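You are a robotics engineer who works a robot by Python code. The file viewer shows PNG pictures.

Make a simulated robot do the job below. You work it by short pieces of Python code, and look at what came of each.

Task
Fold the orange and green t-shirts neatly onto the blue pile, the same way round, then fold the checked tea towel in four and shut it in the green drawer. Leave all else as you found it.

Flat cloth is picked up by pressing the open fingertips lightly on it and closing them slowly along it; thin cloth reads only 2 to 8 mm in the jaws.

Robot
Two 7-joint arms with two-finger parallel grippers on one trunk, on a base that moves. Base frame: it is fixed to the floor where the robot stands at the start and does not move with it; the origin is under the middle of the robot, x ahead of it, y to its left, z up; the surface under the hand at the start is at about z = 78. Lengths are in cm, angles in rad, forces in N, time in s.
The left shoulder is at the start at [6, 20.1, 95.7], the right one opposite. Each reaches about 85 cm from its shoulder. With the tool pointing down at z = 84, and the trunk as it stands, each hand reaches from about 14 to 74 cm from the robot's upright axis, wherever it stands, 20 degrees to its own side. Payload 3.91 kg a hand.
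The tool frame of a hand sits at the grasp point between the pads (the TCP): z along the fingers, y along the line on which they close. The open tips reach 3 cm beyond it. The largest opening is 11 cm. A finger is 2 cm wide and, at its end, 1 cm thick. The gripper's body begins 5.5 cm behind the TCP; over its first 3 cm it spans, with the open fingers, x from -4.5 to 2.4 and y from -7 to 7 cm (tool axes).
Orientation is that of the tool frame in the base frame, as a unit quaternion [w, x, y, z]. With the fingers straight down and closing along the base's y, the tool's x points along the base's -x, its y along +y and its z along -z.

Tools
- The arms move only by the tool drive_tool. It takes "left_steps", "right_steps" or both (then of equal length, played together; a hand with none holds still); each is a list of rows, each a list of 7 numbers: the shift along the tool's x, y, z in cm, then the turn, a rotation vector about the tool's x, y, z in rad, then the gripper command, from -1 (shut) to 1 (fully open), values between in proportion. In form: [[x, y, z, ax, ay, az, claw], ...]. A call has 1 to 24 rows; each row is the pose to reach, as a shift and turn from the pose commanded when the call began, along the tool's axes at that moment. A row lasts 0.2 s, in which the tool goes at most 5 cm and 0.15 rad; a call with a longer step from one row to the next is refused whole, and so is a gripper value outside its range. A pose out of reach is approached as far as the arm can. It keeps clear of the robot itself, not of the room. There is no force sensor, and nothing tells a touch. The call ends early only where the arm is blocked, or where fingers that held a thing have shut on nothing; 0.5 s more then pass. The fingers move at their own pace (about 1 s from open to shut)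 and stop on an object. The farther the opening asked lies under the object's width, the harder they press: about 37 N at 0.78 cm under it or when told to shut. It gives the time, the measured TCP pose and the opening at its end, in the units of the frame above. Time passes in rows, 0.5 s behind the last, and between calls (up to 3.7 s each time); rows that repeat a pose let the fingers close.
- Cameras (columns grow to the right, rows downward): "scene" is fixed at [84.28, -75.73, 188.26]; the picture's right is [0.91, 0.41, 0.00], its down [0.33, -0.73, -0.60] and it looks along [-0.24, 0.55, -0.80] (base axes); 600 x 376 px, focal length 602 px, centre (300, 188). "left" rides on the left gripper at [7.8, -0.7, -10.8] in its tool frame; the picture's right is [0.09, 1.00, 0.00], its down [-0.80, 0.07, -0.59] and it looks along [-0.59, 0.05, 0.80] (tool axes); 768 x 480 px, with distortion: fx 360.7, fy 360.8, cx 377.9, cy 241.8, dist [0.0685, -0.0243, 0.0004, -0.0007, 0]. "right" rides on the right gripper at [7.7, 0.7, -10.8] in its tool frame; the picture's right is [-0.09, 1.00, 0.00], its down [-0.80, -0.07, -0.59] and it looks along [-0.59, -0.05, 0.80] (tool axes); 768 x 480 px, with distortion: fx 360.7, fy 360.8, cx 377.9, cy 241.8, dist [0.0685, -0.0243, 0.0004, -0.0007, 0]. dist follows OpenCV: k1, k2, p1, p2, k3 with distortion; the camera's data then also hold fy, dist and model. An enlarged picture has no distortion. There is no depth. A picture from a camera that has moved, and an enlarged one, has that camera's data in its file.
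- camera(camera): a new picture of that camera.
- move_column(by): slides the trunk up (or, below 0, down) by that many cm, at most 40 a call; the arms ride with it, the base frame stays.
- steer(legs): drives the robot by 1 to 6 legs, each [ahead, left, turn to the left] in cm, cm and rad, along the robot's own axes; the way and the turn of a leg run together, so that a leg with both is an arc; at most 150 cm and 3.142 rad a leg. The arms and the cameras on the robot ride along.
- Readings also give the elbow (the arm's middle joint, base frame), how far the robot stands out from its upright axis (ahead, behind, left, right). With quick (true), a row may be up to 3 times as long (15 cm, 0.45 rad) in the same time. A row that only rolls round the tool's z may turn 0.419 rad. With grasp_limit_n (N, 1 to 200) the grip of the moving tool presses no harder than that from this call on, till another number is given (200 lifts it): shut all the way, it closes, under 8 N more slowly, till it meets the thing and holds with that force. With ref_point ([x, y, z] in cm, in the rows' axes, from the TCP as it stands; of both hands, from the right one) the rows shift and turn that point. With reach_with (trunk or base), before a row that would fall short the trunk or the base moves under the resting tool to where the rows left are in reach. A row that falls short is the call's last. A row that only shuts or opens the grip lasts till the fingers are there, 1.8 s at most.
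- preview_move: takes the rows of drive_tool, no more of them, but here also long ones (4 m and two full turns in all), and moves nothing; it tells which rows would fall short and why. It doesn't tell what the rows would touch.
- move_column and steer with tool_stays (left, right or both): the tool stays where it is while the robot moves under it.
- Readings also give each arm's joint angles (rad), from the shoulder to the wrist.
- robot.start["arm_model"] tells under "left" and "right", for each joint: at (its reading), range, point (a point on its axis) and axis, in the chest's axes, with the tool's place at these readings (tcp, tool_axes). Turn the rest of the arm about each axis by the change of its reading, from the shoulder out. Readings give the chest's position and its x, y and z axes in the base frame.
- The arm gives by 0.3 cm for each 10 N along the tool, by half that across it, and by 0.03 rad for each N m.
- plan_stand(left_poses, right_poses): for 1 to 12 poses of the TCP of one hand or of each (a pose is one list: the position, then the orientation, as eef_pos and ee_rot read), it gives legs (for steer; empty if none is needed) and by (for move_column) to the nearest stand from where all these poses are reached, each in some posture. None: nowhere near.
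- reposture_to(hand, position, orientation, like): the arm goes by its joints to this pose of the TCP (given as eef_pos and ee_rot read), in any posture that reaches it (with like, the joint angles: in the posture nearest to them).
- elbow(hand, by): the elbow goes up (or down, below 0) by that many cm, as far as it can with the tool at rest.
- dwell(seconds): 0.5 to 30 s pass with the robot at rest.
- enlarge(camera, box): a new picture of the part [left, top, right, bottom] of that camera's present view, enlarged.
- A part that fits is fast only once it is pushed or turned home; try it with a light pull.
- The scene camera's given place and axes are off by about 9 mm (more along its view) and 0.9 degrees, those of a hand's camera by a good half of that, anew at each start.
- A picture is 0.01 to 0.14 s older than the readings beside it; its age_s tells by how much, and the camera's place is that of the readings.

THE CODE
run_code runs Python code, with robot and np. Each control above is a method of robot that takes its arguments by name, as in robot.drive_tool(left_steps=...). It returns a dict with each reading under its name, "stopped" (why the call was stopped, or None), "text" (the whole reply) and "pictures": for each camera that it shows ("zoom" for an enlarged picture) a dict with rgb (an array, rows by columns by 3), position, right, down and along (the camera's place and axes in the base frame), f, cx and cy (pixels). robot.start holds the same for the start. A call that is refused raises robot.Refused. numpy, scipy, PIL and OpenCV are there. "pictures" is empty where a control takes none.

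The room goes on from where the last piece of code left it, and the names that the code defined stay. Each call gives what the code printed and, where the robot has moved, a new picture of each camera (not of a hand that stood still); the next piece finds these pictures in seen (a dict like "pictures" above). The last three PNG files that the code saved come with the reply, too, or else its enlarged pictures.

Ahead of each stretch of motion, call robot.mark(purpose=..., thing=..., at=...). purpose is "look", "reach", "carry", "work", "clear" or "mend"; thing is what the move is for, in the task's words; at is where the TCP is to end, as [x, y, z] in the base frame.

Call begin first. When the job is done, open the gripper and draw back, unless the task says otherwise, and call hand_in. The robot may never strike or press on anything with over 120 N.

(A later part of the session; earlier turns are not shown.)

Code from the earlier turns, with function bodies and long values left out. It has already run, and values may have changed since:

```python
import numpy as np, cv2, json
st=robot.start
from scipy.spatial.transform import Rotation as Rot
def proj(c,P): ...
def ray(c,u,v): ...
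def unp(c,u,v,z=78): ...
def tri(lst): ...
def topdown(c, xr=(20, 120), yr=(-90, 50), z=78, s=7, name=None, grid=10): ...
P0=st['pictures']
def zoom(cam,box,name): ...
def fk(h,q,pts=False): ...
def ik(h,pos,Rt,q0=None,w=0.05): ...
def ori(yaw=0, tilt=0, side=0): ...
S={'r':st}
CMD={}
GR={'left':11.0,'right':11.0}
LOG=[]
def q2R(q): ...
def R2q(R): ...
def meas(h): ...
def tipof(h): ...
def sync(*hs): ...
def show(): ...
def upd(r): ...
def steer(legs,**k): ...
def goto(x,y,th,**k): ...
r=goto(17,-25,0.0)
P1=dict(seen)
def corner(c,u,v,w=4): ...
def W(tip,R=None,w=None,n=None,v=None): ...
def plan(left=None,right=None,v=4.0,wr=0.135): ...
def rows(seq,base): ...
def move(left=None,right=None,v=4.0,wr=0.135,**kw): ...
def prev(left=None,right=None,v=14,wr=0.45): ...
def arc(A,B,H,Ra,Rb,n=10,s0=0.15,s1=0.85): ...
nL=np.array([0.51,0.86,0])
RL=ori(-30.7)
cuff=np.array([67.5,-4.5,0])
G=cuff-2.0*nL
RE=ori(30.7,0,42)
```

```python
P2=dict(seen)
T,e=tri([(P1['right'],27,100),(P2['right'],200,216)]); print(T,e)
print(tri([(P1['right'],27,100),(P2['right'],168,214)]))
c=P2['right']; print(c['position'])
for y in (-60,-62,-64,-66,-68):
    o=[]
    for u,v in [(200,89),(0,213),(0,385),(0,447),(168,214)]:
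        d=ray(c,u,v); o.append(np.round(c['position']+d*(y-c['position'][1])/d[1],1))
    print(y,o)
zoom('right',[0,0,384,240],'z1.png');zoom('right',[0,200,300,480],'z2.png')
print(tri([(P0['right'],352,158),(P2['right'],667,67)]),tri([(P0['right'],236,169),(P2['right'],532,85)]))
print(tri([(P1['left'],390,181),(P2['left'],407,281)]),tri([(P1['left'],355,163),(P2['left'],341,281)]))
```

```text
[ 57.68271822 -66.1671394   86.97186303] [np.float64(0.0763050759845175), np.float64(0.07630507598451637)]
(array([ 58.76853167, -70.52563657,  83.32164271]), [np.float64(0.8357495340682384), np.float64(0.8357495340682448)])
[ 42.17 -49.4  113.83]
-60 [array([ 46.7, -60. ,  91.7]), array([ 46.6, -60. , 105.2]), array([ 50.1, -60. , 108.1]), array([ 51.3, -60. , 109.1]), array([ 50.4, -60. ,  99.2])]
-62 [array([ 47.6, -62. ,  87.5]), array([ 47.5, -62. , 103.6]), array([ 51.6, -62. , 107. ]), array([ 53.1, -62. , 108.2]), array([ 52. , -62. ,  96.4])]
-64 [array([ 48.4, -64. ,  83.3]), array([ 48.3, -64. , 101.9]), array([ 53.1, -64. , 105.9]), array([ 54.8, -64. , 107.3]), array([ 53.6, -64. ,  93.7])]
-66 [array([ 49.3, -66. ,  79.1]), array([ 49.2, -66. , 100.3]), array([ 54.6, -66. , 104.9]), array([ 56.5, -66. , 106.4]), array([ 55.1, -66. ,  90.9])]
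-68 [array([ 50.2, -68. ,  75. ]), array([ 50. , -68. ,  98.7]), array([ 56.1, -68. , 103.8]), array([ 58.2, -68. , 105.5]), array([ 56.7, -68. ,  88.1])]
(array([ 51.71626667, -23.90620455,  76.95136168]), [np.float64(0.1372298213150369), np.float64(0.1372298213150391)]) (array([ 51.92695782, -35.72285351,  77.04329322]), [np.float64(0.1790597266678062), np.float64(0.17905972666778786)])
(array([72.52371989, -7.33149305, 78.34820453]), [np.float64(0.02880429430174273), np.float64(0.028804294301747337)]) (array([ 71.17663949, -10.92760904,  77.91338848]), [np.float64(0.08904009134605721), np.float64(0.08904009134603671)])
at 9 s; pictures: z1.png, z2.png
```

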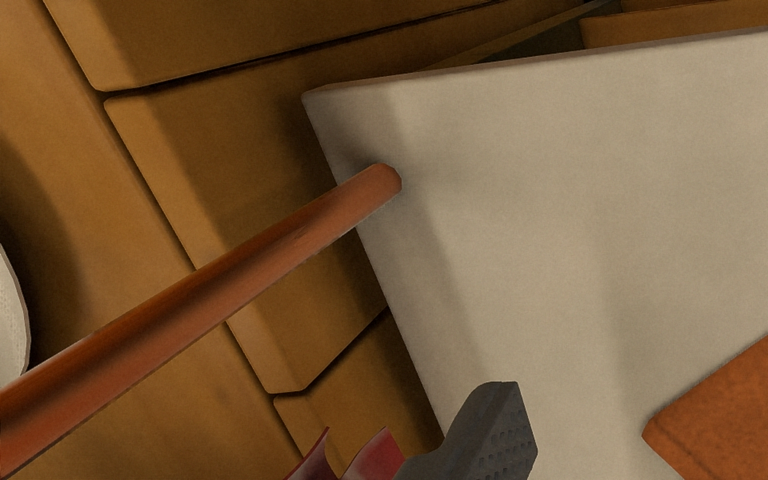

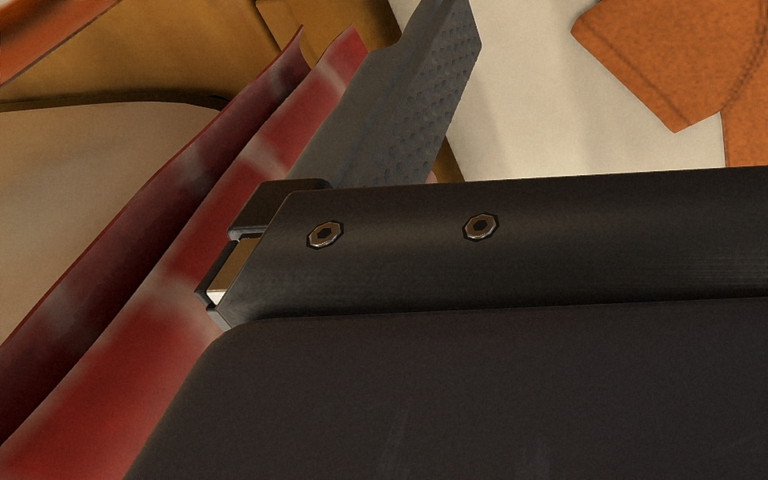

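```python
robot.mark(purpose='reach',thing='orange t-shirt',at=[*G[:2],80.6])
G=G-0.2*nL
move(left=[W(G+[0,0,77.55],v=0.7)]); show()
RE=ori(25,0,38)
prev(left=arc([65.5,-7.9,78],[65.5,-31,80.3],9,RL,RE,n=6))
```

```text
left 3 rows; err [-0.02  0.02  0.67] [ 0.002 -0.001 -0.003] w 4.02
left tip [66.36 -6.36 78.22] z [ 0.  0. -1.] w 4.02 q [-0.127, 0.703, -0.03, 1.609, -0.424, 0.911, -0.161] elb [43.3, 2.7, 120.9]
right tip [ 49.85 -50.   100.08] z [ 0.  0. -1.] w 11.01 q [-0.037, -0.072, 0.091, 1.815, -0.342, 1.452, 0.18] elb [19.3, -55.5, 127.3]
base [15.77, -23.55, 0.002] chest [15.73, -23.77, 95.67] out [56.0, 29.0, 33.0, 38.0] t 9.7 stopped None
every row is in reach
at 10 s; pictures: scene, left
```

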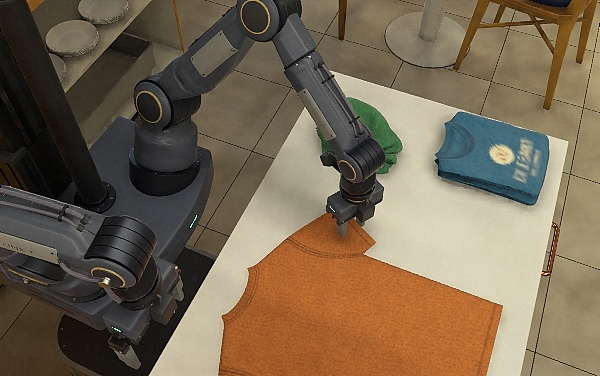

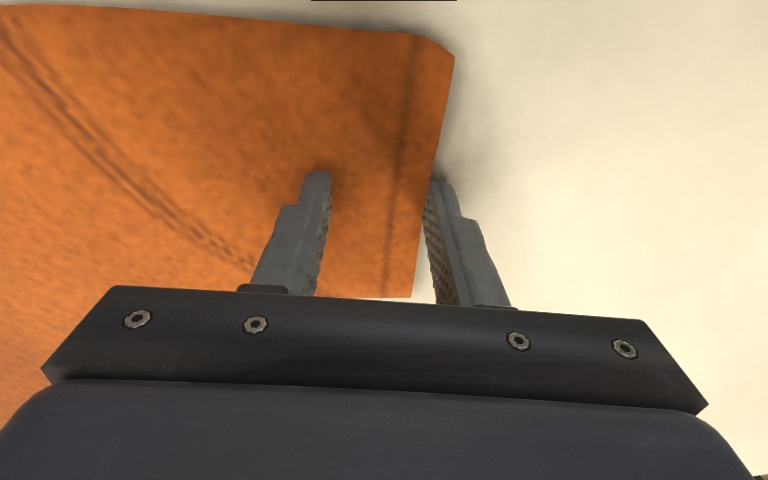

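```python
robot.mark(purpose='reach',thing='orange t-shirt',at=[65.5,-7.8,84])
G2=G-1.6*nL
move(left=[W(G+[0,0,77.85],n=1),W(G2+[0,0,77.85],w=0,n=9),W(None,n=3),W(G2+[0,-0.5,81.5],v=1.5)]); show()
zoom('scene',[280,170,420,280],'z1.png')
```

```text
left 16 rows; err [-0.1  -0.02  0.11] [ 0.002 -0.001 -0.003] w 0.36
left tip [65.46 -8.28 81.61] z [ 0.  0. -1.] w 0.36 q [-0.187, 0.639, -0.017, 1.618, -0.408, 0.984, -0.12] elb [41.5, 2.2, 122.4]
right tip [ 49.91 -50.02 100.06] z [-0.  0. -1.] w 11.01 q [-0.037, -0.072, 0.093, 1.813, -0.342, 1.454, 0.18] elb [19.3, -55.5, 127.3]
base [15.76, -23.55, 0.002] chest [15.82, -23.77, 95.63] out [55.0, 29.0, 32.0, 38.0] t 13.4 stopped None
at 13 s; pictures: scene, left, z1.png
```

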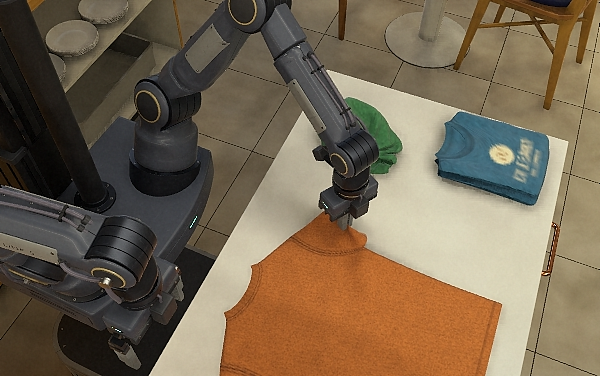

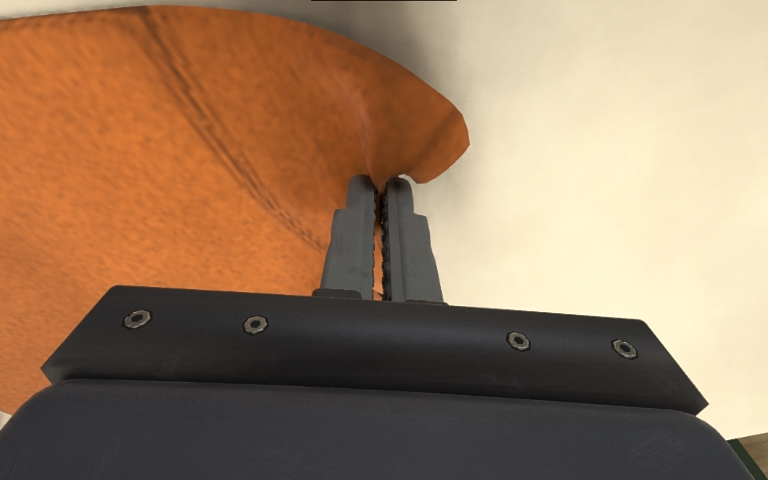

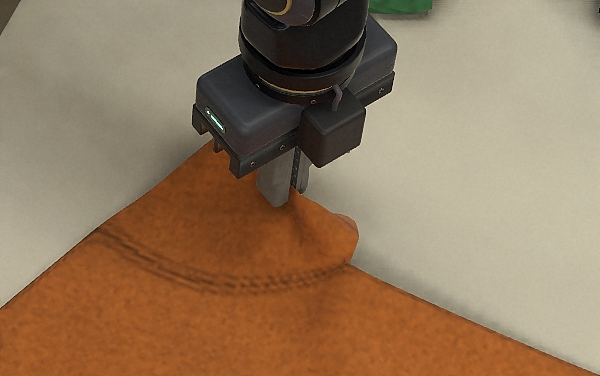

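```python
robot.mark(purpose='work',thing='orange t-shirt',at=[66,-33,83])
def slerp(Ra,Rb,s): return Ra@Rot.from_rotvec(Rot.from_matrix(Ra.T@Rb).as_rotvec()*s).as_matrix()
pts=[(65.6,-12,84.2),(65.7,-16,86.3),(65.8,-20,87.3),(65.9,-24,86.8),(66,-28,84.8),(66,-31,81.6)]
move(left=[W(p,slerp(RL,RE,(i+1)/6),v=2) for i,p in enumerate(pts)]); show()
P3=None
topdown(robot.camera(camera='scene')['pictures']['scene'],xr=(40,110),yr=(-60,10),s=9,name='t1.png',grid=5)
```

```text
left 18 rows; err [-0.22  0.6   0.71] [-0.022 -0.007 -0.028] w 0.36
left tip [ 65.84 -30.43  82.26] z [-0.24  0.55 -0.8 ] w 0.36 q [-0.787, 1.555, -0.681, 0.394, 0.052, 2.004, 0.935] elb [45.5, -25.9, 104.4]
right tip [ 49.9  -50.08 100.03] z [-0.  0. -1.] w 11.01 q [-0.038, -0.073, 0.093, 1.815, -0.342, 1.452, 0.182] elb [19.2, -55.5, 127.3]
base [15.76, -23.55, 0.002] chest [15.83, -23.87, 95.64] out [62.0, 29.0, 30.0, 39.0] t 18.3 stopped None
at 18 s; pictures: scene, left, t1.png
```

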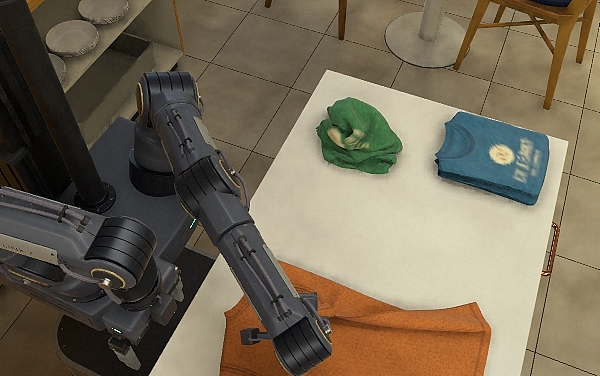

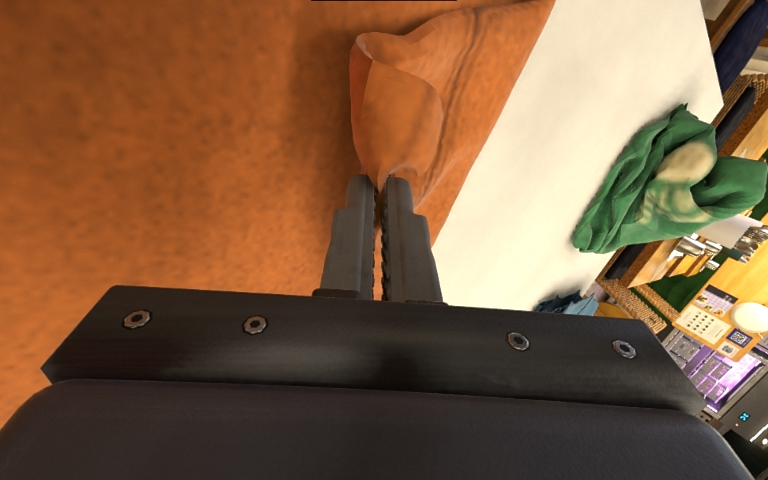

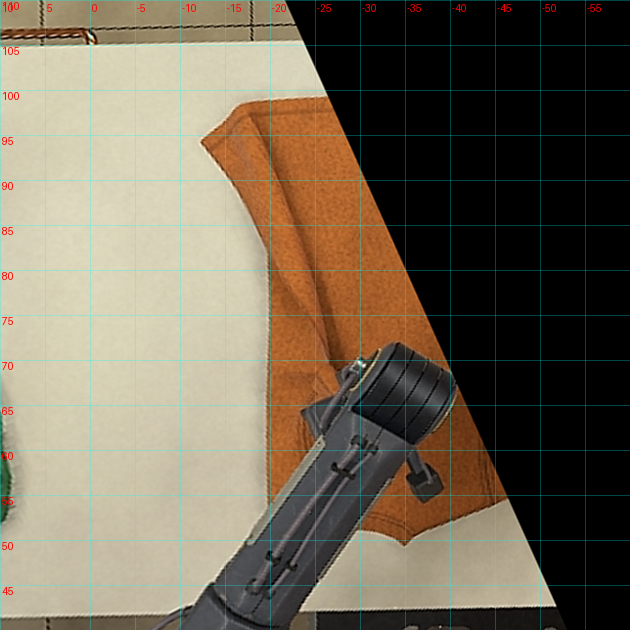

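```python
sync('left')
robot.mark(purpose='clear',thing='orange t-shirt',at=[78,-15,97])
t=tipof('left')
move(left=[W(t,ori(22,0,33),2.5,n=3),W(t+[0,-1.5,2.5],ori(15,0,22),3.5,n=2),W([68,-28,92],ori(5,0,5),4),W([78,-14,95],ori(0,10,0),4)]); show()
def td(cam='scene',xr=(40,110),yr=(-60,10),s=10,z=78.3,name='t1.png',grid=5):
    c=robot.camera(camera=cam)['pictures'][cam]; topdown(c,xr=xr,yr=yr,s=s,z=z,name=name,grid=grid); return c
td(); td('left',name='t2.png');td('right',name='t3.png');
```

```text
left 13 rows; err [ 0.   0.  -0.1] [-0.004  0.002  0.002] w 3.87
left tip [ 77.99 -14.01  94.89] z [ 0.17 -0.   -0.99] w 3.87 q [-0.592, 0.864, -0.607, 0.96, 0.082, 1.3, 0.147] elb [43.0, -9.5, 121.2]
right tip [ 49.91 -50.04 100.04] z [-0.  0. -1.] w 11.01 q [-0.037, -0.073, 0.093, 1.815, -0.342, 1.452, 0.18] elb [19.2, -55.5, 127.3]
base [15.76, -23.55, 0.002] chest [15.83, -23.8, 95.64] out [65.0, 29.0, 30.0, 38.0] t 22.1 stopped None
at 22 s; pictures: scene, left, t1.png, t2.png, t3.png
```

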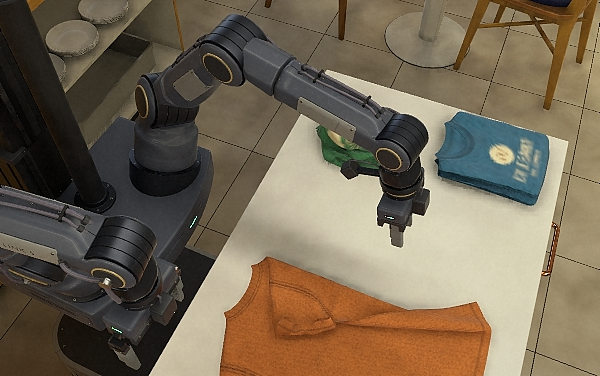

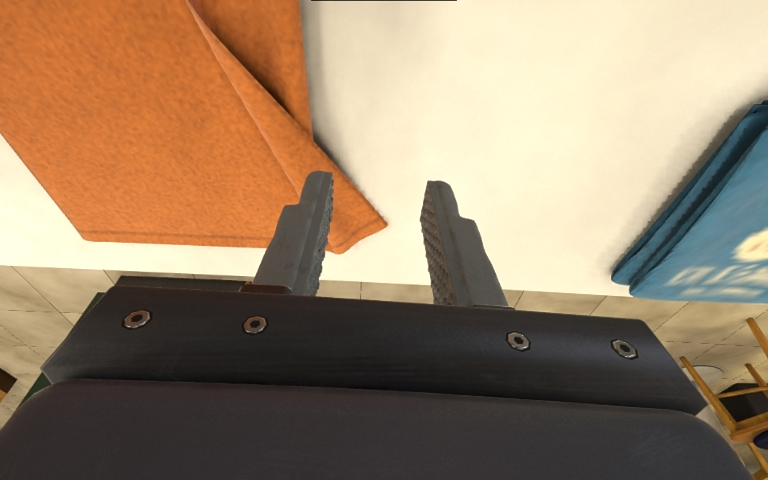

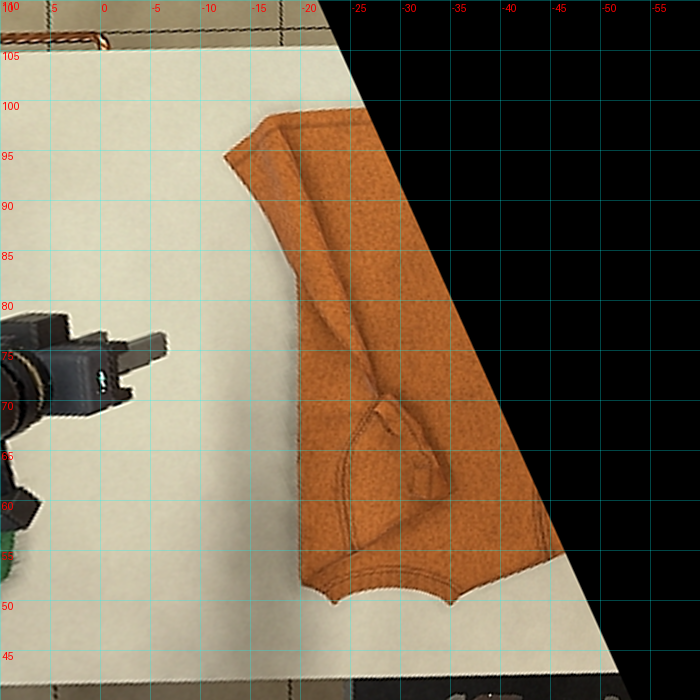

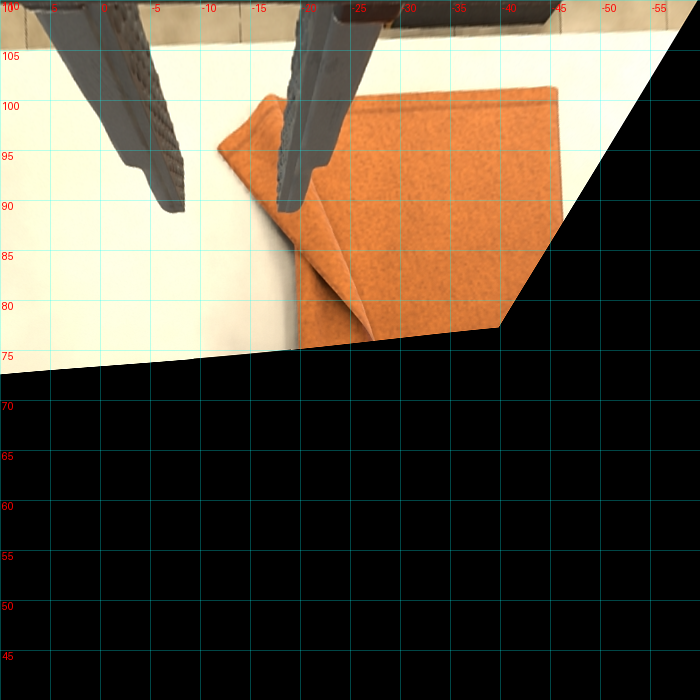

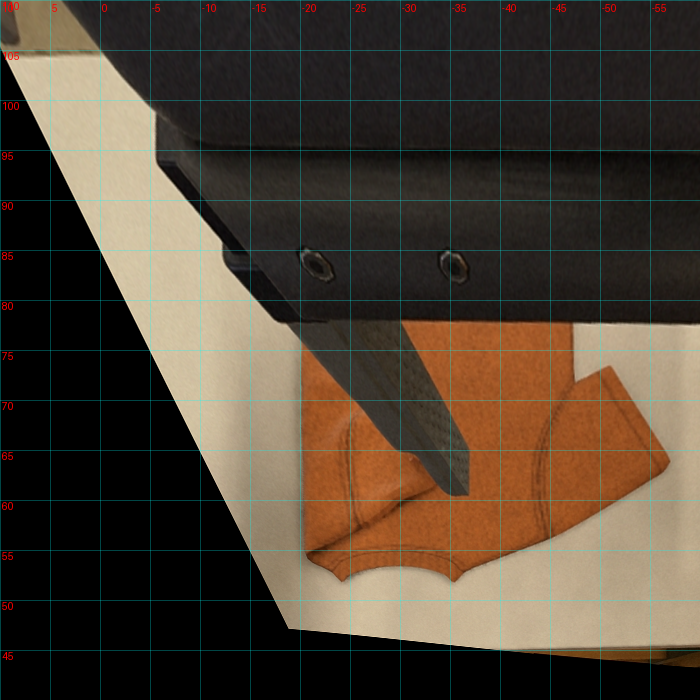

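```python
Rg=ori(-5,27); Re=ori(-14,42)
prev(left=[W([95.3,-13.9,78.3],Rg,3.4),W([97,-19,84],slerp(Rg,Re,.6)),W([98.5,-25,80.5],Re)])
robot.mark(purpose='reach',thing='orange t-shirt',at=[94,-13.8,81])
move(left=[W([94.5,-13.9,83],Rg,3.4),W([95.5,-13.9,80],v=2),W([95.5,-13.9,78.15],v=0.9)]); show()
zoom('scene',[250,260,400,354],'z1.png');
```

```text
every row is in reach
left 11 rows; err [ 0.06 -0.13  0.49] [-0.006 -0.005 -0.   ] w 3.33
left tip [ 95.57 -14.05  78.65] z [ 0.46 -0.05 -0.89] w 3.33 q [-0.244, 1.405, -0.494, 0.372, 0.131, 0.963, 0.037] elb [54.0, -9.2, 103.7]
right tip [ 49.88 -50.04 100.03] z [-0.  0. -1.] w 11.01 q [-0.037, -0.072, 0.091, 1.815, -0.342, 1.452, 0.18] elb [19.3, -55.5, 127.3]
base [15.76, -23.55, 0.002] chest [15.78, -23.8, 95.65] out [81.0, 29.0, 29.0, 38.0] t 25.0 stopped None
at 25 s; pictures: scene, left, z1.png
```

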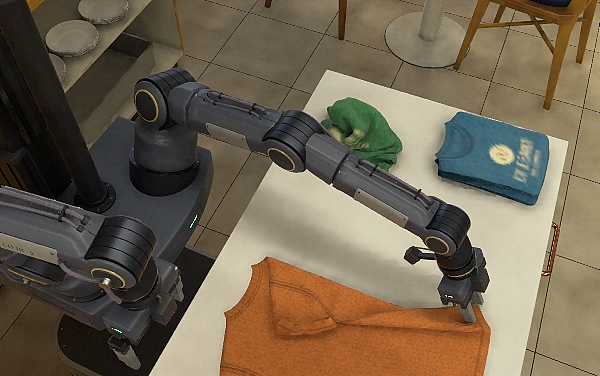

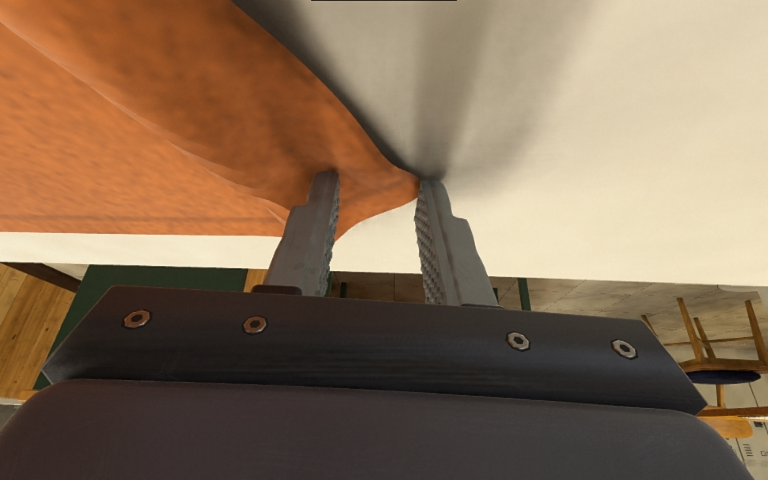

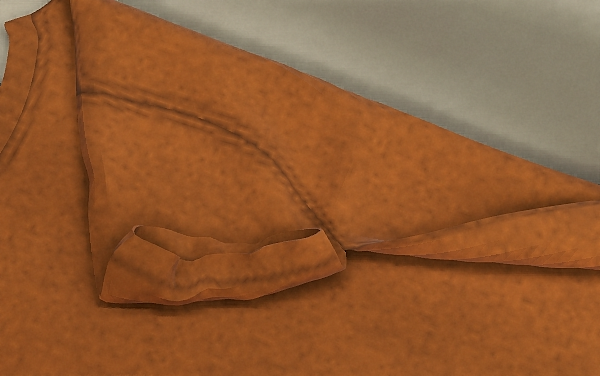

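```python
Z1=zoom('left',[0,230,300,420],'z1.png');Z2=zoom('left',[468,250,768,440],'z2.png');Z3=zoom('left',[280,130,480,255],'z3.png'); P3=dict(seen)
c=P3['left']
for u,v in [(90,264),(33,385),(247,268),(527,308),(343,297),(688,357),(750,365),(660,345)]: print(u,v,np.round(ray(c,u,v),2),np.round(unp(c,u,v,0),0))
```

```text
90 264 [ 0.72 -0.63 -0.28] [ 308. -210.    0.]
33 385 [ 0.75 -0.66 -0.04] [ 1592. -1342.     0.]
247 268 [ 0.87 -0.36 -0.34] [ 305. -107.    0.]
527 308 [ 0.89  0.35 -0.28] [366.  98.   0.]
343 297 [ 0.95 -0.12 -0.3 ] [360. -48.   0.]
688 357 [ 0.78  0.61 -0.16] [518. 325.   0.]
750 365 [ 0.73  0.67 -0.14] [543. 412.   0.]
660 345 [ 0.8   0.57 -0.18] [467. 263.   0.]
at 25 s; pictures: z1.png, z2.png, z3.png
```

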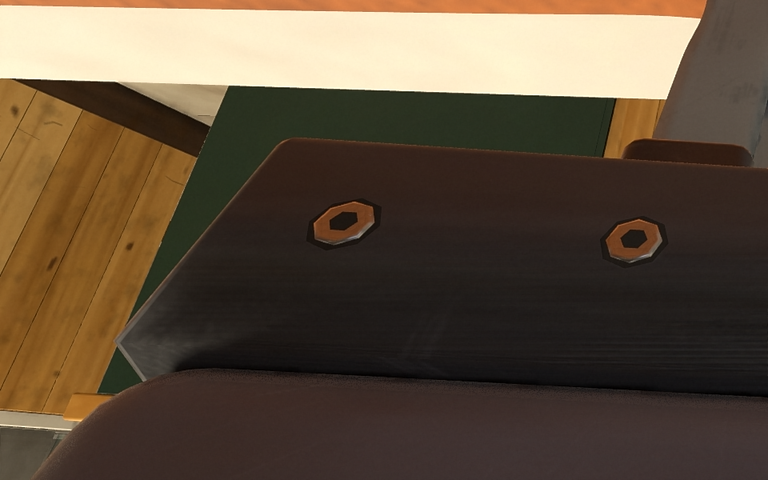

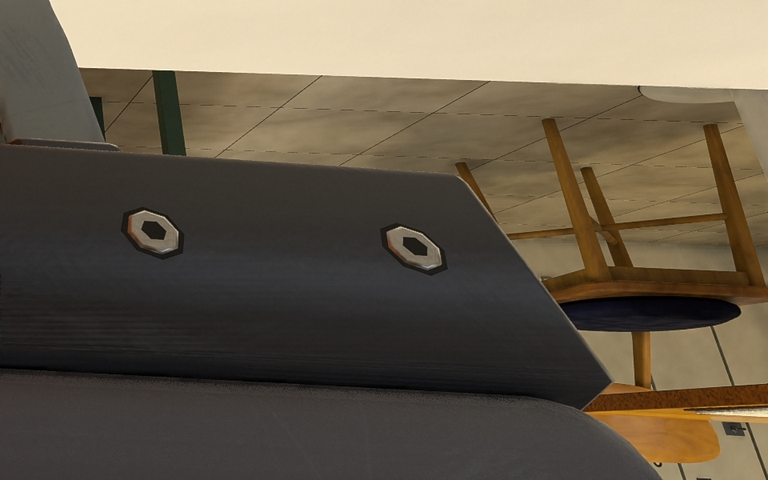

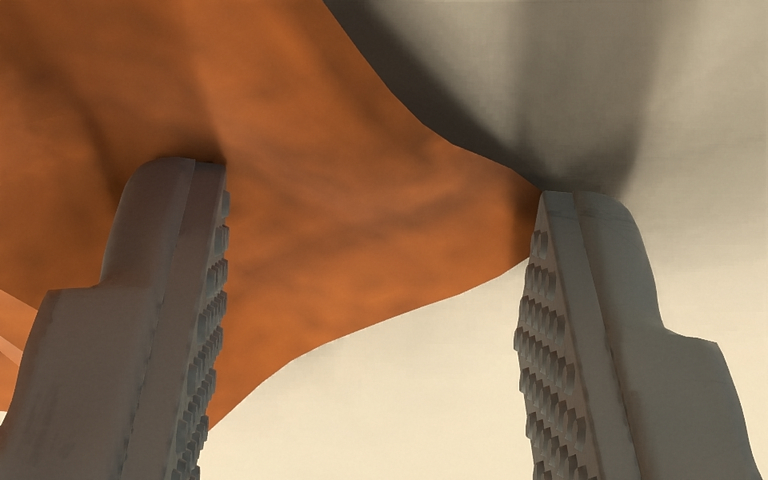

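```python
robot.mark(purpose='work',thing='orange t-shirt',at=[96.5,-25,82.5])
move(left=[W([95.5,-13.9,78.3],n=1),W([95.5,-14.7,78.3],w=0,n=8),W(None,n=3),W([96,-16.5,81.5],slerp(Rg,Re,.25),v=1.5),W([97.3,-20.5,83.2],slerp(Rg,Re,.6),v=1.5),W([98.3,-24,81.8],slerp(Rg,Re,.9),v=1.5),W([98.7,-25.6,80.3],Re,v=1.5)]); show()
td();
```

```text
left 24 rows; err [-0.04 -0.09 -0.18] [-0.003  0.002  0.001] w 0.3
left tip [ 98.65 -25.69  80.12] z [ 0.65 -0.16 -0.74] w 0.3 q [-0.349, 1.504, -0.466, 0.311, 0.112, 0.707, 0.033] elb [53.3, -13.6, 101.7]
right tip [ 49.9  -50.06 100.04] z [-0.  0. -1.] w 11.01 q [-0.037, -0.075, 0.093, 1.815, -0.342, 1.452, 0.18] elb [19.2, -55.5, 127.3]
base [15.76, -23.55, 0.002] chest [15.87, -23.82, 95.64] out [84.0, 29.0, 29.0, 38.0] t 30.5 stopped None
at 30 s; pictures: scene, left, t1.png
```

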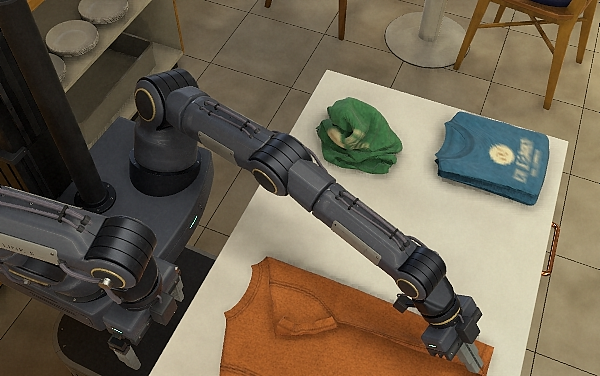

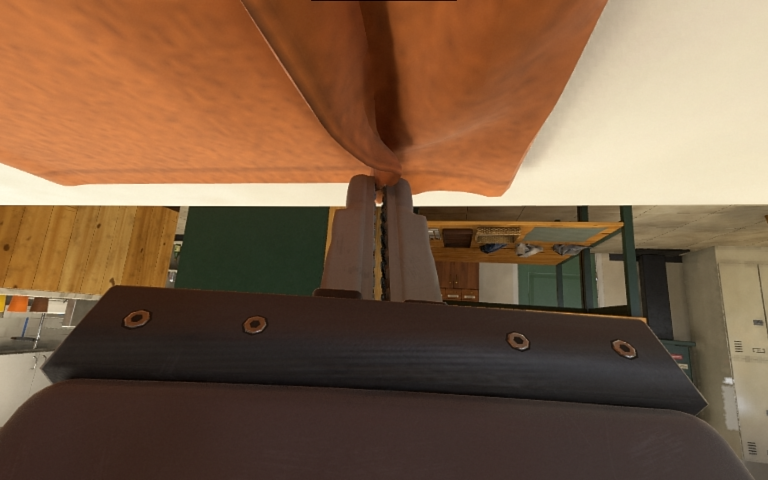

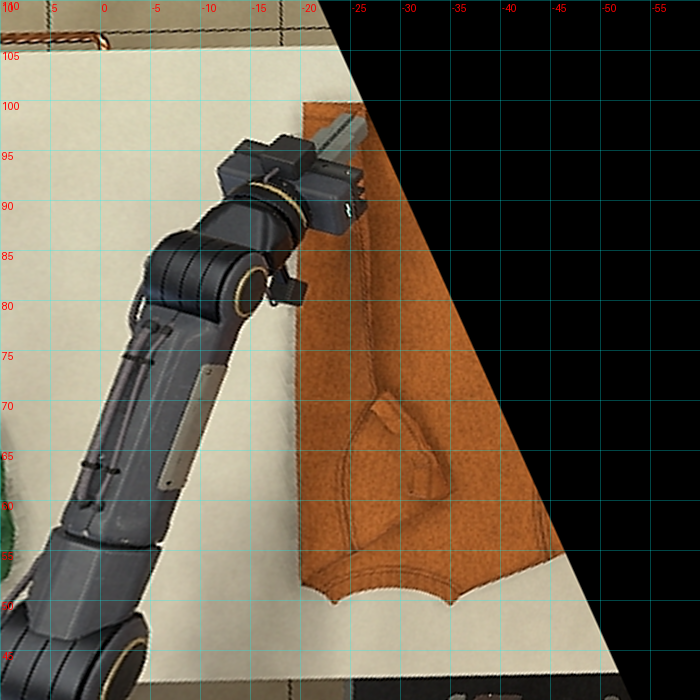

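```python
robot.mark(purpose='clear',thing='orange t-shirt',at=[70,-15,98])
move(left=[W([98.5,-26,79.7],w=2.5,n=4),W([98.2,-29.5,79.5],ori(-16,44),v=1.2),W([96,-29.5,84],ori(-14,38)),W([70,-14,95],ori(-10,5),2.5,v=4.5)]); show()
td(); td('left',name='t2.png'); zoom('scene',[255,290,355,353],'z1.png');
```

```text
left 17 rows; err [-0.01 -0.04 -0.13] [-0.008 -0.    -0.   ] w 2.52
left tip [ 69.99 -14.06  94.87] z [ 0.09 -0.02 -1.  ] w 2.52 q [-0.698, 0.679, -0.59, 1.271, 0.023, 1.264, 0.023] elb [37.9, -7.4, 125.1]
right tip [ 49.91 -50.03 100.03] z [-0.  0. -1.] w 11.01 q [-0.037, -0.072, 0.091, 1.815, -0.342, 1.452, 0.18] elb [19.3, -55.5, 127.3]
base [15.76, -23.55, 0.002] chest [15.81, -23.79, 95.67] out [58.0, 29.0, 30.0, 38.0] t 34.3 stopped None
at 34 s; pictures: scene, left, t1.png, t2.png, z1.png
```

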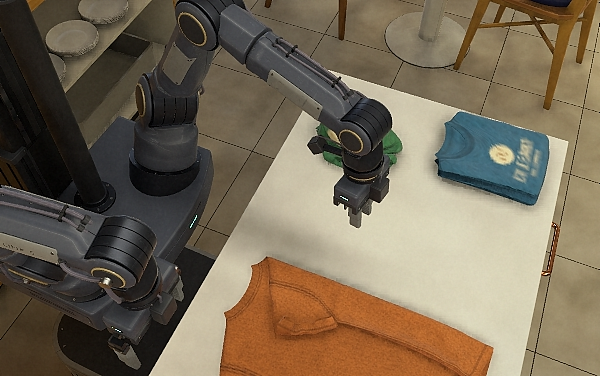

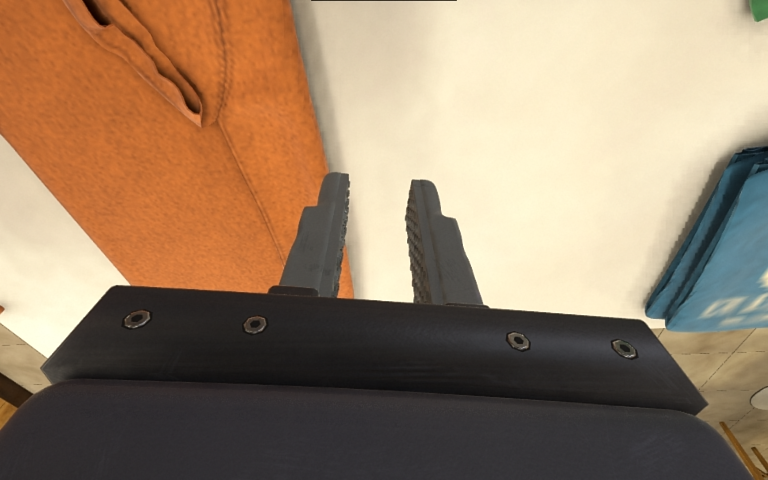

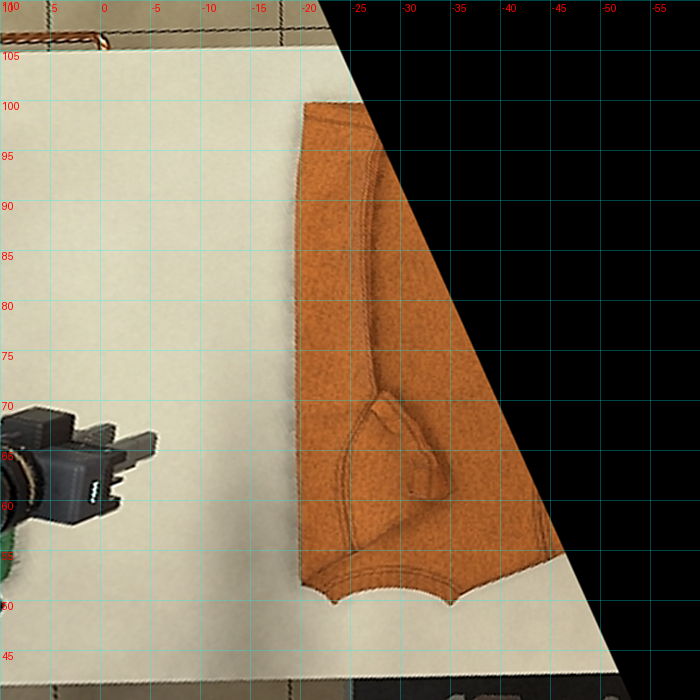

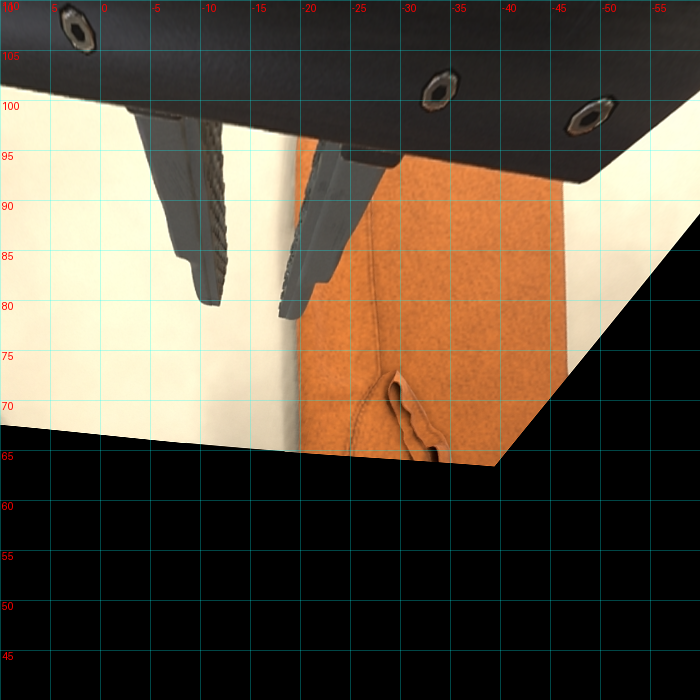

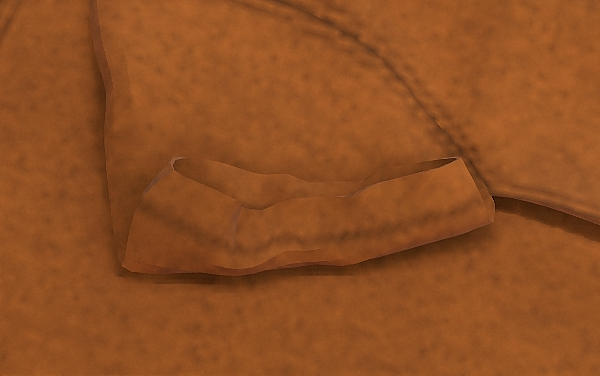

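```python
show()
robot.mark(purpose='work',thing='orange t-shirt',at=[68,-35.5,82.5])
Rs=ori(-55,12)
move(left=[W([63,-25,83],Rs,4),W([63.3,-26,79.6],v=2),W([68,-35,79.5],v=1.6),W([68,-35.5,84],v=3)])
nR=np.array([0.54,-0.84,0]); RR=ori(32.7); cuffR=np.array([68.5,-53.9,0]); GRt=cuffR-1.8*nR
robot.mark(purpose='reach',thing='orange t-shirt',at=[*GRt[:2],84])
move(left=[W([60,-15,96],ori(-20,0)),W([52,2,100],ori(-10,0))],right=[None,W(GRt+[-1,0,86],RR,3.2)]); show()
td(); td('right',name='t2.png',xr=(45,95),yr=(-70,-10));
```

```text
left tip [ 69.99 -14.06  94.87] z [ 0.09 -0.02 -1.  ] w 2.52 q [-0.698, 0.679, -0.59, 1.271, 0.023, 1.264, 0.023] elb [37.9, -7.4, 125.1]
right tip [ 49.91 -50.03 100.03] z [-0.  0. -1.] w 11.01 q [-0.037, -0.072, 0.091, 1.815, -0.342, 1.452, 0.18] elb [19.3, -55.5, 127.3]
base [15.76, -23.55, 0.002] chest [15.81, -23.79, 95.67] out [58.0, 29.0, 30.0, 38.0] t 34.3 stopped None
left 17 rows; err [-0.01 -0.07 -0.06] [-0.001  0.002 -0.002] w 4.02
left 13 rows; err [-0.01  0.14 -0.09] [-0.002  0.002 -0.002] w 4.02
right 13 rows; err [-0.08 -0.    0.02] [-0.004  0.005  0.001] w 3.21
left tip [51.98  2.13 99.91] z [-0. -0. -1.] w 4.02 q [-0.874, -0.009, -0.731, 1.759, -0.353, 1.449, 0.021] elb [21.5, 8.2, 127.3]
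right tip [ 66.43 -52.4   86.02] z [-0.01 -0.   -1.  ] w 3.21 q [0.106, 0.513, 0.052, 1.501, -0.417, 1.143, -0.454] elb [38.2, -55.6, 122.7]
base [15.76, -23.55, 0.001] chest [15.83, -23.74, 95.59] out [56.0, 29.0, 39.0, 38.0] t 41.4 stopped None
at 41 s; pictures: scene, right, left, t1.png, t2.png
```

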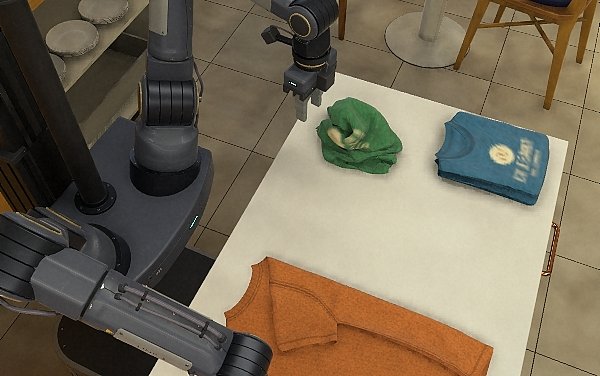

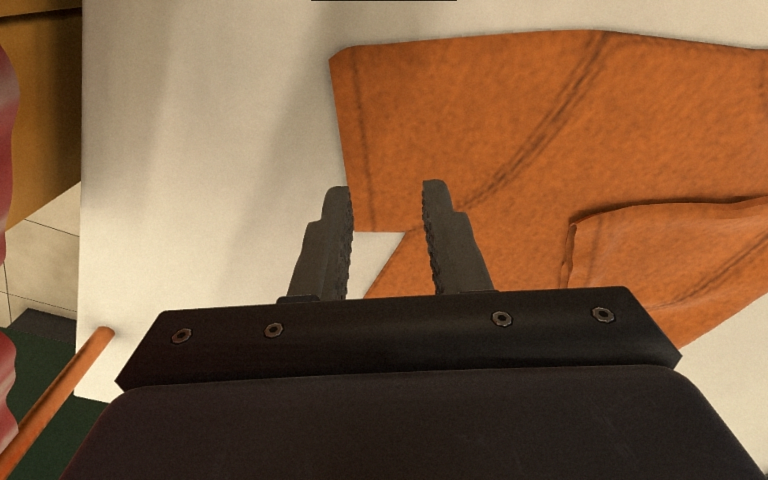

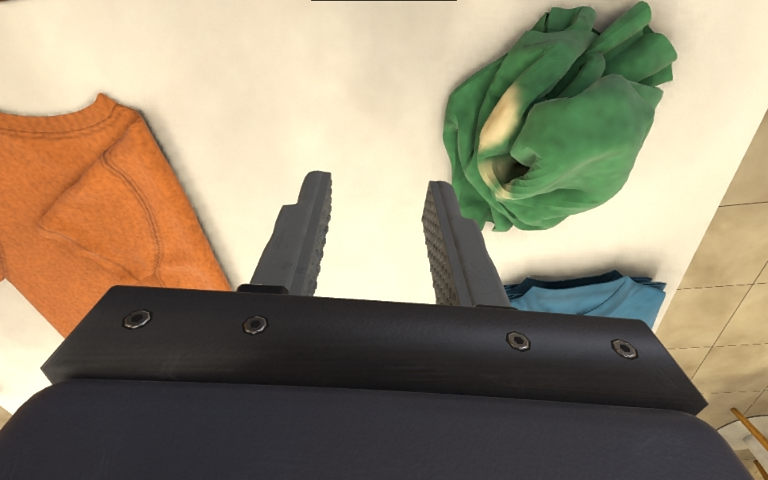

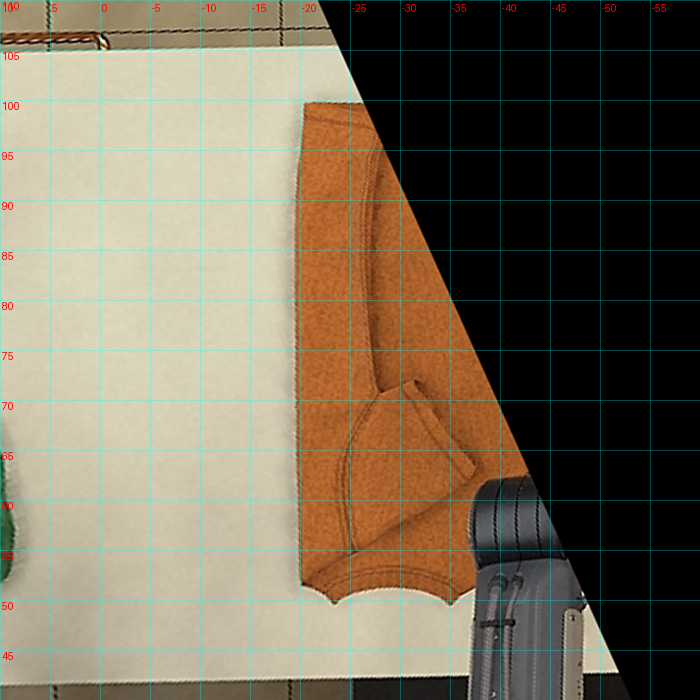

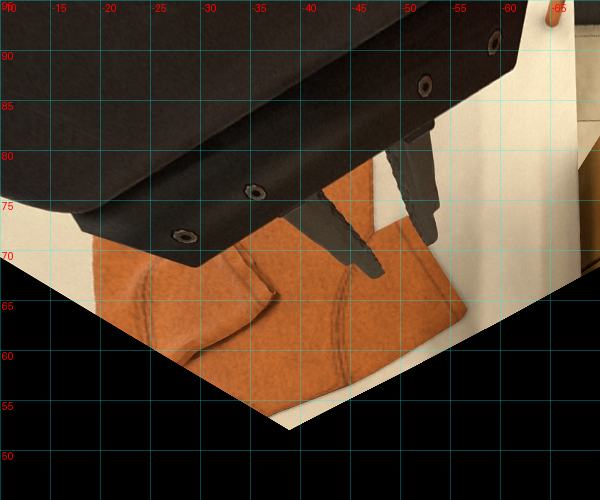

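```python
cuffR=np.array([68.65,-53.85,0]); GRt=cuffR-2.0*nR; G2=GRt-1.45*nR
robot.mark(purpose='reach',thing='orange t-shirt',at=[*GRt[:2],81])
ok=move(right=[W(GRt+[0,0,80],RR,3.6,v=3),W(GRt+[0,0,77.9],v=0.8),W(None,n=1),W(G2+[0,0,77.9],w=0,n=9),W(None,n=3),W(G2+[0,1.2,80.5],v=1.5)])
if ok and S['r']['right_grip_width']>0.15:
    RE2=ori(-22,0,-25)
    pts=[(66.7,-46.8,84),(66.7,-43,86),(66.7,-39.3,86.9),(66.7,-35.5,86.4),(66.7,-32,84.6),(66.7,-29.2,81.8)]
    robot.mark(purpose='work',thing='orange t-shirt',at=[66.7,-28,84.5])
    move(right=[W(p,slerp(RR,RE2,(i+1)/6),v=2.2) for i,p in enumerate(pts)])
show(); td('left',name='t2.png',xr=(45,105),yr=(-60,0));
```

```text
right 21 rows; err [-0.11  0.    0.11] [-0.004  0.001 -0.003] w 0.33
right 14 rows; err [-0.07  0.03  0.09] [0.003 0.001 0.   ] w 0.33
left tip [52.01  2.18 99.88] z [-0. -0. -1.] w 4.02 q [-0.874, -0.005, -0.731, 1.758, -0.353, 1.45, 0.021] elb [21.51, 8.1, 127.3]
right tip [ 66.62 -29.16  81.89] z [-0.16 -0.39 -0.91] w 0.33 q [-0.574, 1.045, -0.19, 1.152, -0.417, 1.475, 1.004] elb [46.2, -34.8, 117.0]
base [15.76, -23.55, 0.002] chest [15.84, -23.66, 95.59] out [60.0, 29.0, 39.0, 30.0] t 50.0 stopped None
at 50 s; pictures: scene, right, t2.png
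```

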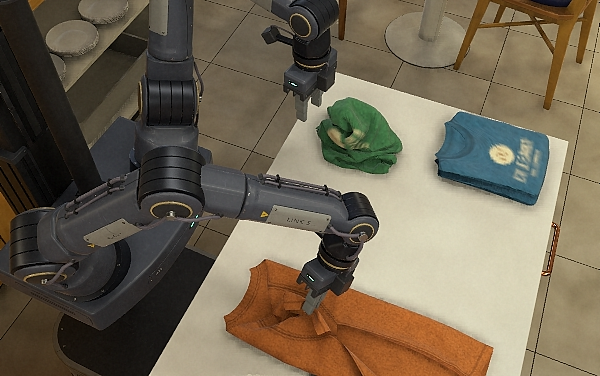

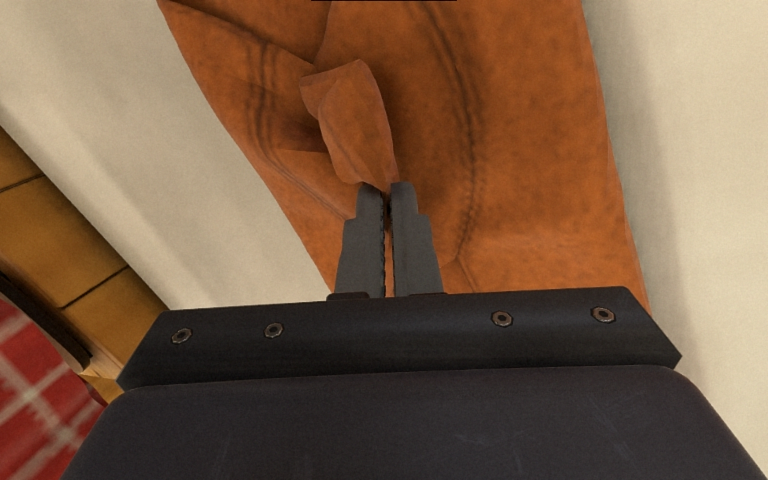

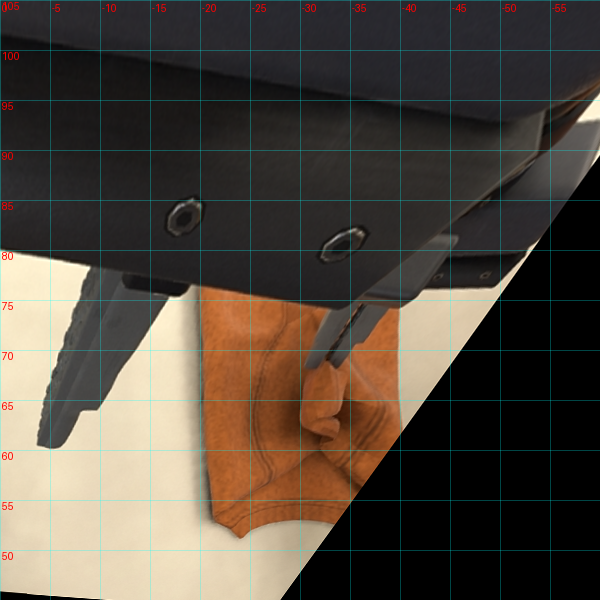

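```python
robot.mark(purpose='clear',thing='orange t-shirt',at=[69,-23,84])
Rv=ori(-25,0,0)
move(right=[W([66.2,-29.3,81.6],ori(-24,0,-10),2.5,n=3),W([65.6,-30,81.4],Rv,6.5,n=3),W([65.4,-30,80.2],n=2),W([68.6,-22.3,80.2],v=1.6),W([69,-22.5,85],v=3)])
robot.mark(purpose='reach',thing='orange t-shirt',at=[80,-42,95])
move(right=[W([79,-42,93],ori(0,8),3.4)]); show()
td(); td('right',name='t2.png',xr=(60,110),yr=(-70,-10));
```

```text
right 16 rows; err [-0.1  -0.01  0.11] [-0.005  0.003  0.005] w 6.45
right 6 rows; err [-0.11 -0.03  0.07] [-0.004 -0.003  0.006] w 3.36
left tip [52.01  2.13 99.89] z [-0. -0. -1.] w 4.02 q [-0.874, -0.005, -0.731, 1.761, -0.353, 1.447, 0.021] elb [21.5, 8.1, 127.4]
right tip [ 78.9  -42.04  93.07] z [ 0.14 -0.   -0.99] w 3.36 q [-0.166, 0.775, -0.007, 0.965, -0.374, 1.328, 0.209] elb [45.0, -48.5, 119.7]
base [15.76, -23.55, 0.002] chest [15.84, -23.71, 95.68] out [66.0, 29.0, 39.0, 31.0] t 55.4 stopped None
at 55 s; pictures: scene, right, t1.png, t2.png
```

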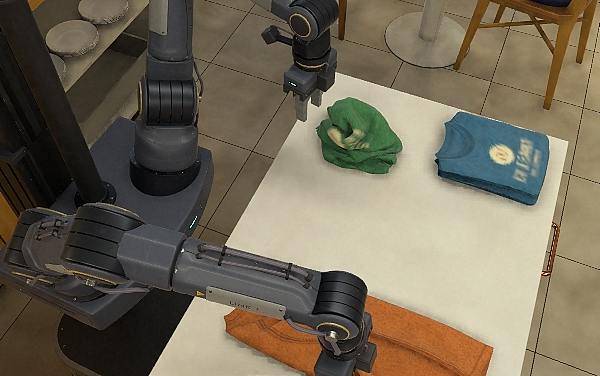

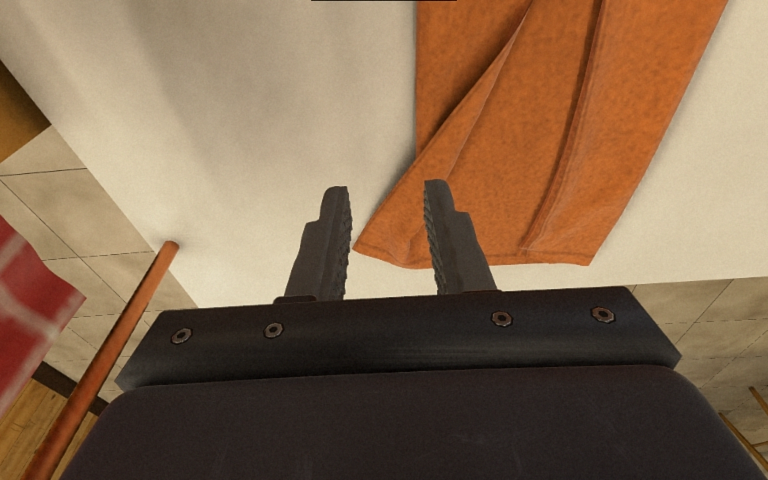

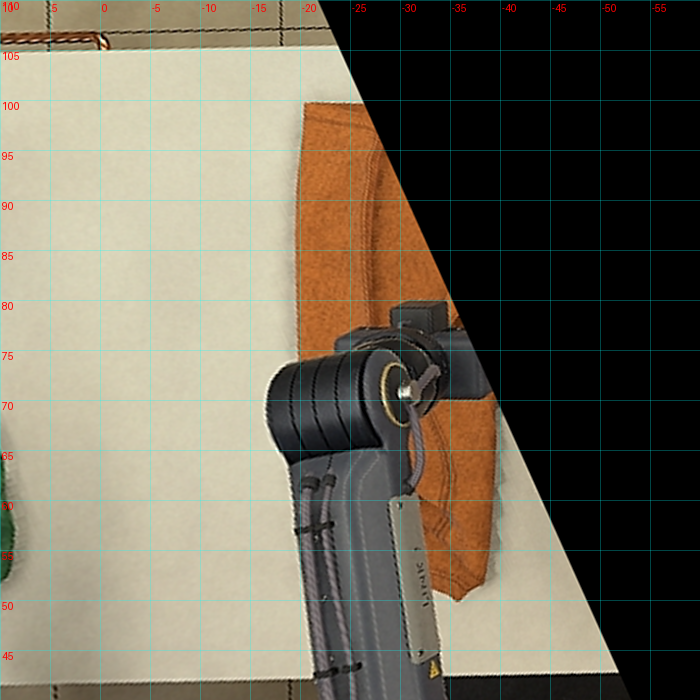

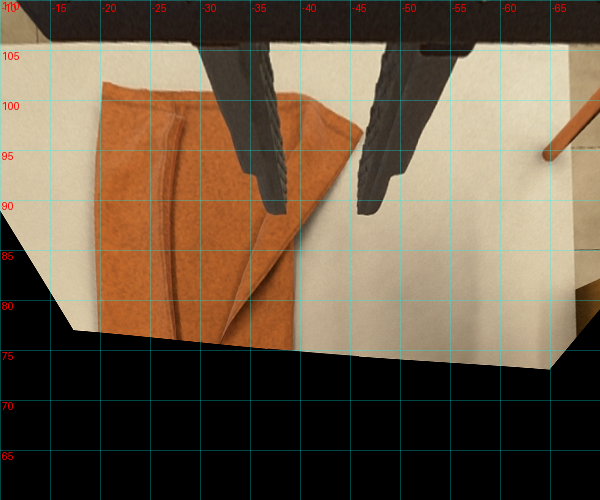

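```python
Rg=ori(0,29); Re=ori(6,39)
robot.mark(purpose='reach',thing='orange t-shirt',at=[95,-44,81])
move(right=[W([95,-44,83],Rg,3.4),W([96.5,-44,80],v=2),W([96.5,-44,78.3],v=0.9),W(None,n=1),W([96.5,-43.2,78.3],w=0,n=8),W(None,n=3)])
robot.mark(purpose='work',thing='orange t-shirt',at=[97,-35.6,82.5])
move(right=[W([97,-41.8,81],slerp(Rg,Re,.25),v=1.5),W([98.2,-39,82],slerp(Rg,Re,.6),v=1.5),W([99,-36.6,81.3],slerp(Rg,Re,.9),v=1.5),W([99.2,-35.4,80.3],Re,v=1.5)]); show()
td('right',name='t2.png',xr=(80,110),yr=(-55,-10),s=15);
```

```text
right 21 rows; err [-0.02 -0.15  0.29] [-0.002 -0.006 -0.001] w 0.3
right 10 rows; err [-0.02 -0.01  0.05] [-0.     0.003  0.003] w 0.3
left tip [52.02  2.14 99.89] z [-0. -0. -1.] w 4.02 q [-0.874, -0.007, -0.731, 1.761, -0.354, 1.447, 0.023] elb [21.5, 8.2, 127.4]
right tip [ 99.17 -35.41  80.34] z [ 0.62  0.07 -0.78] w 0.3 q [-0.122, 1.326, -0.017, 0.487, -0.417, 0.705, 0.127] elb [54.2, -42.9, 104.7]
base [15.76, -23.55, 0.002] chest [15.88, -23.7, 95.68] out [84.0, 29.0, 39.0, 29.0] t 62.2 stopped None
at 62 s; pictures: scene, right, t2.png
```

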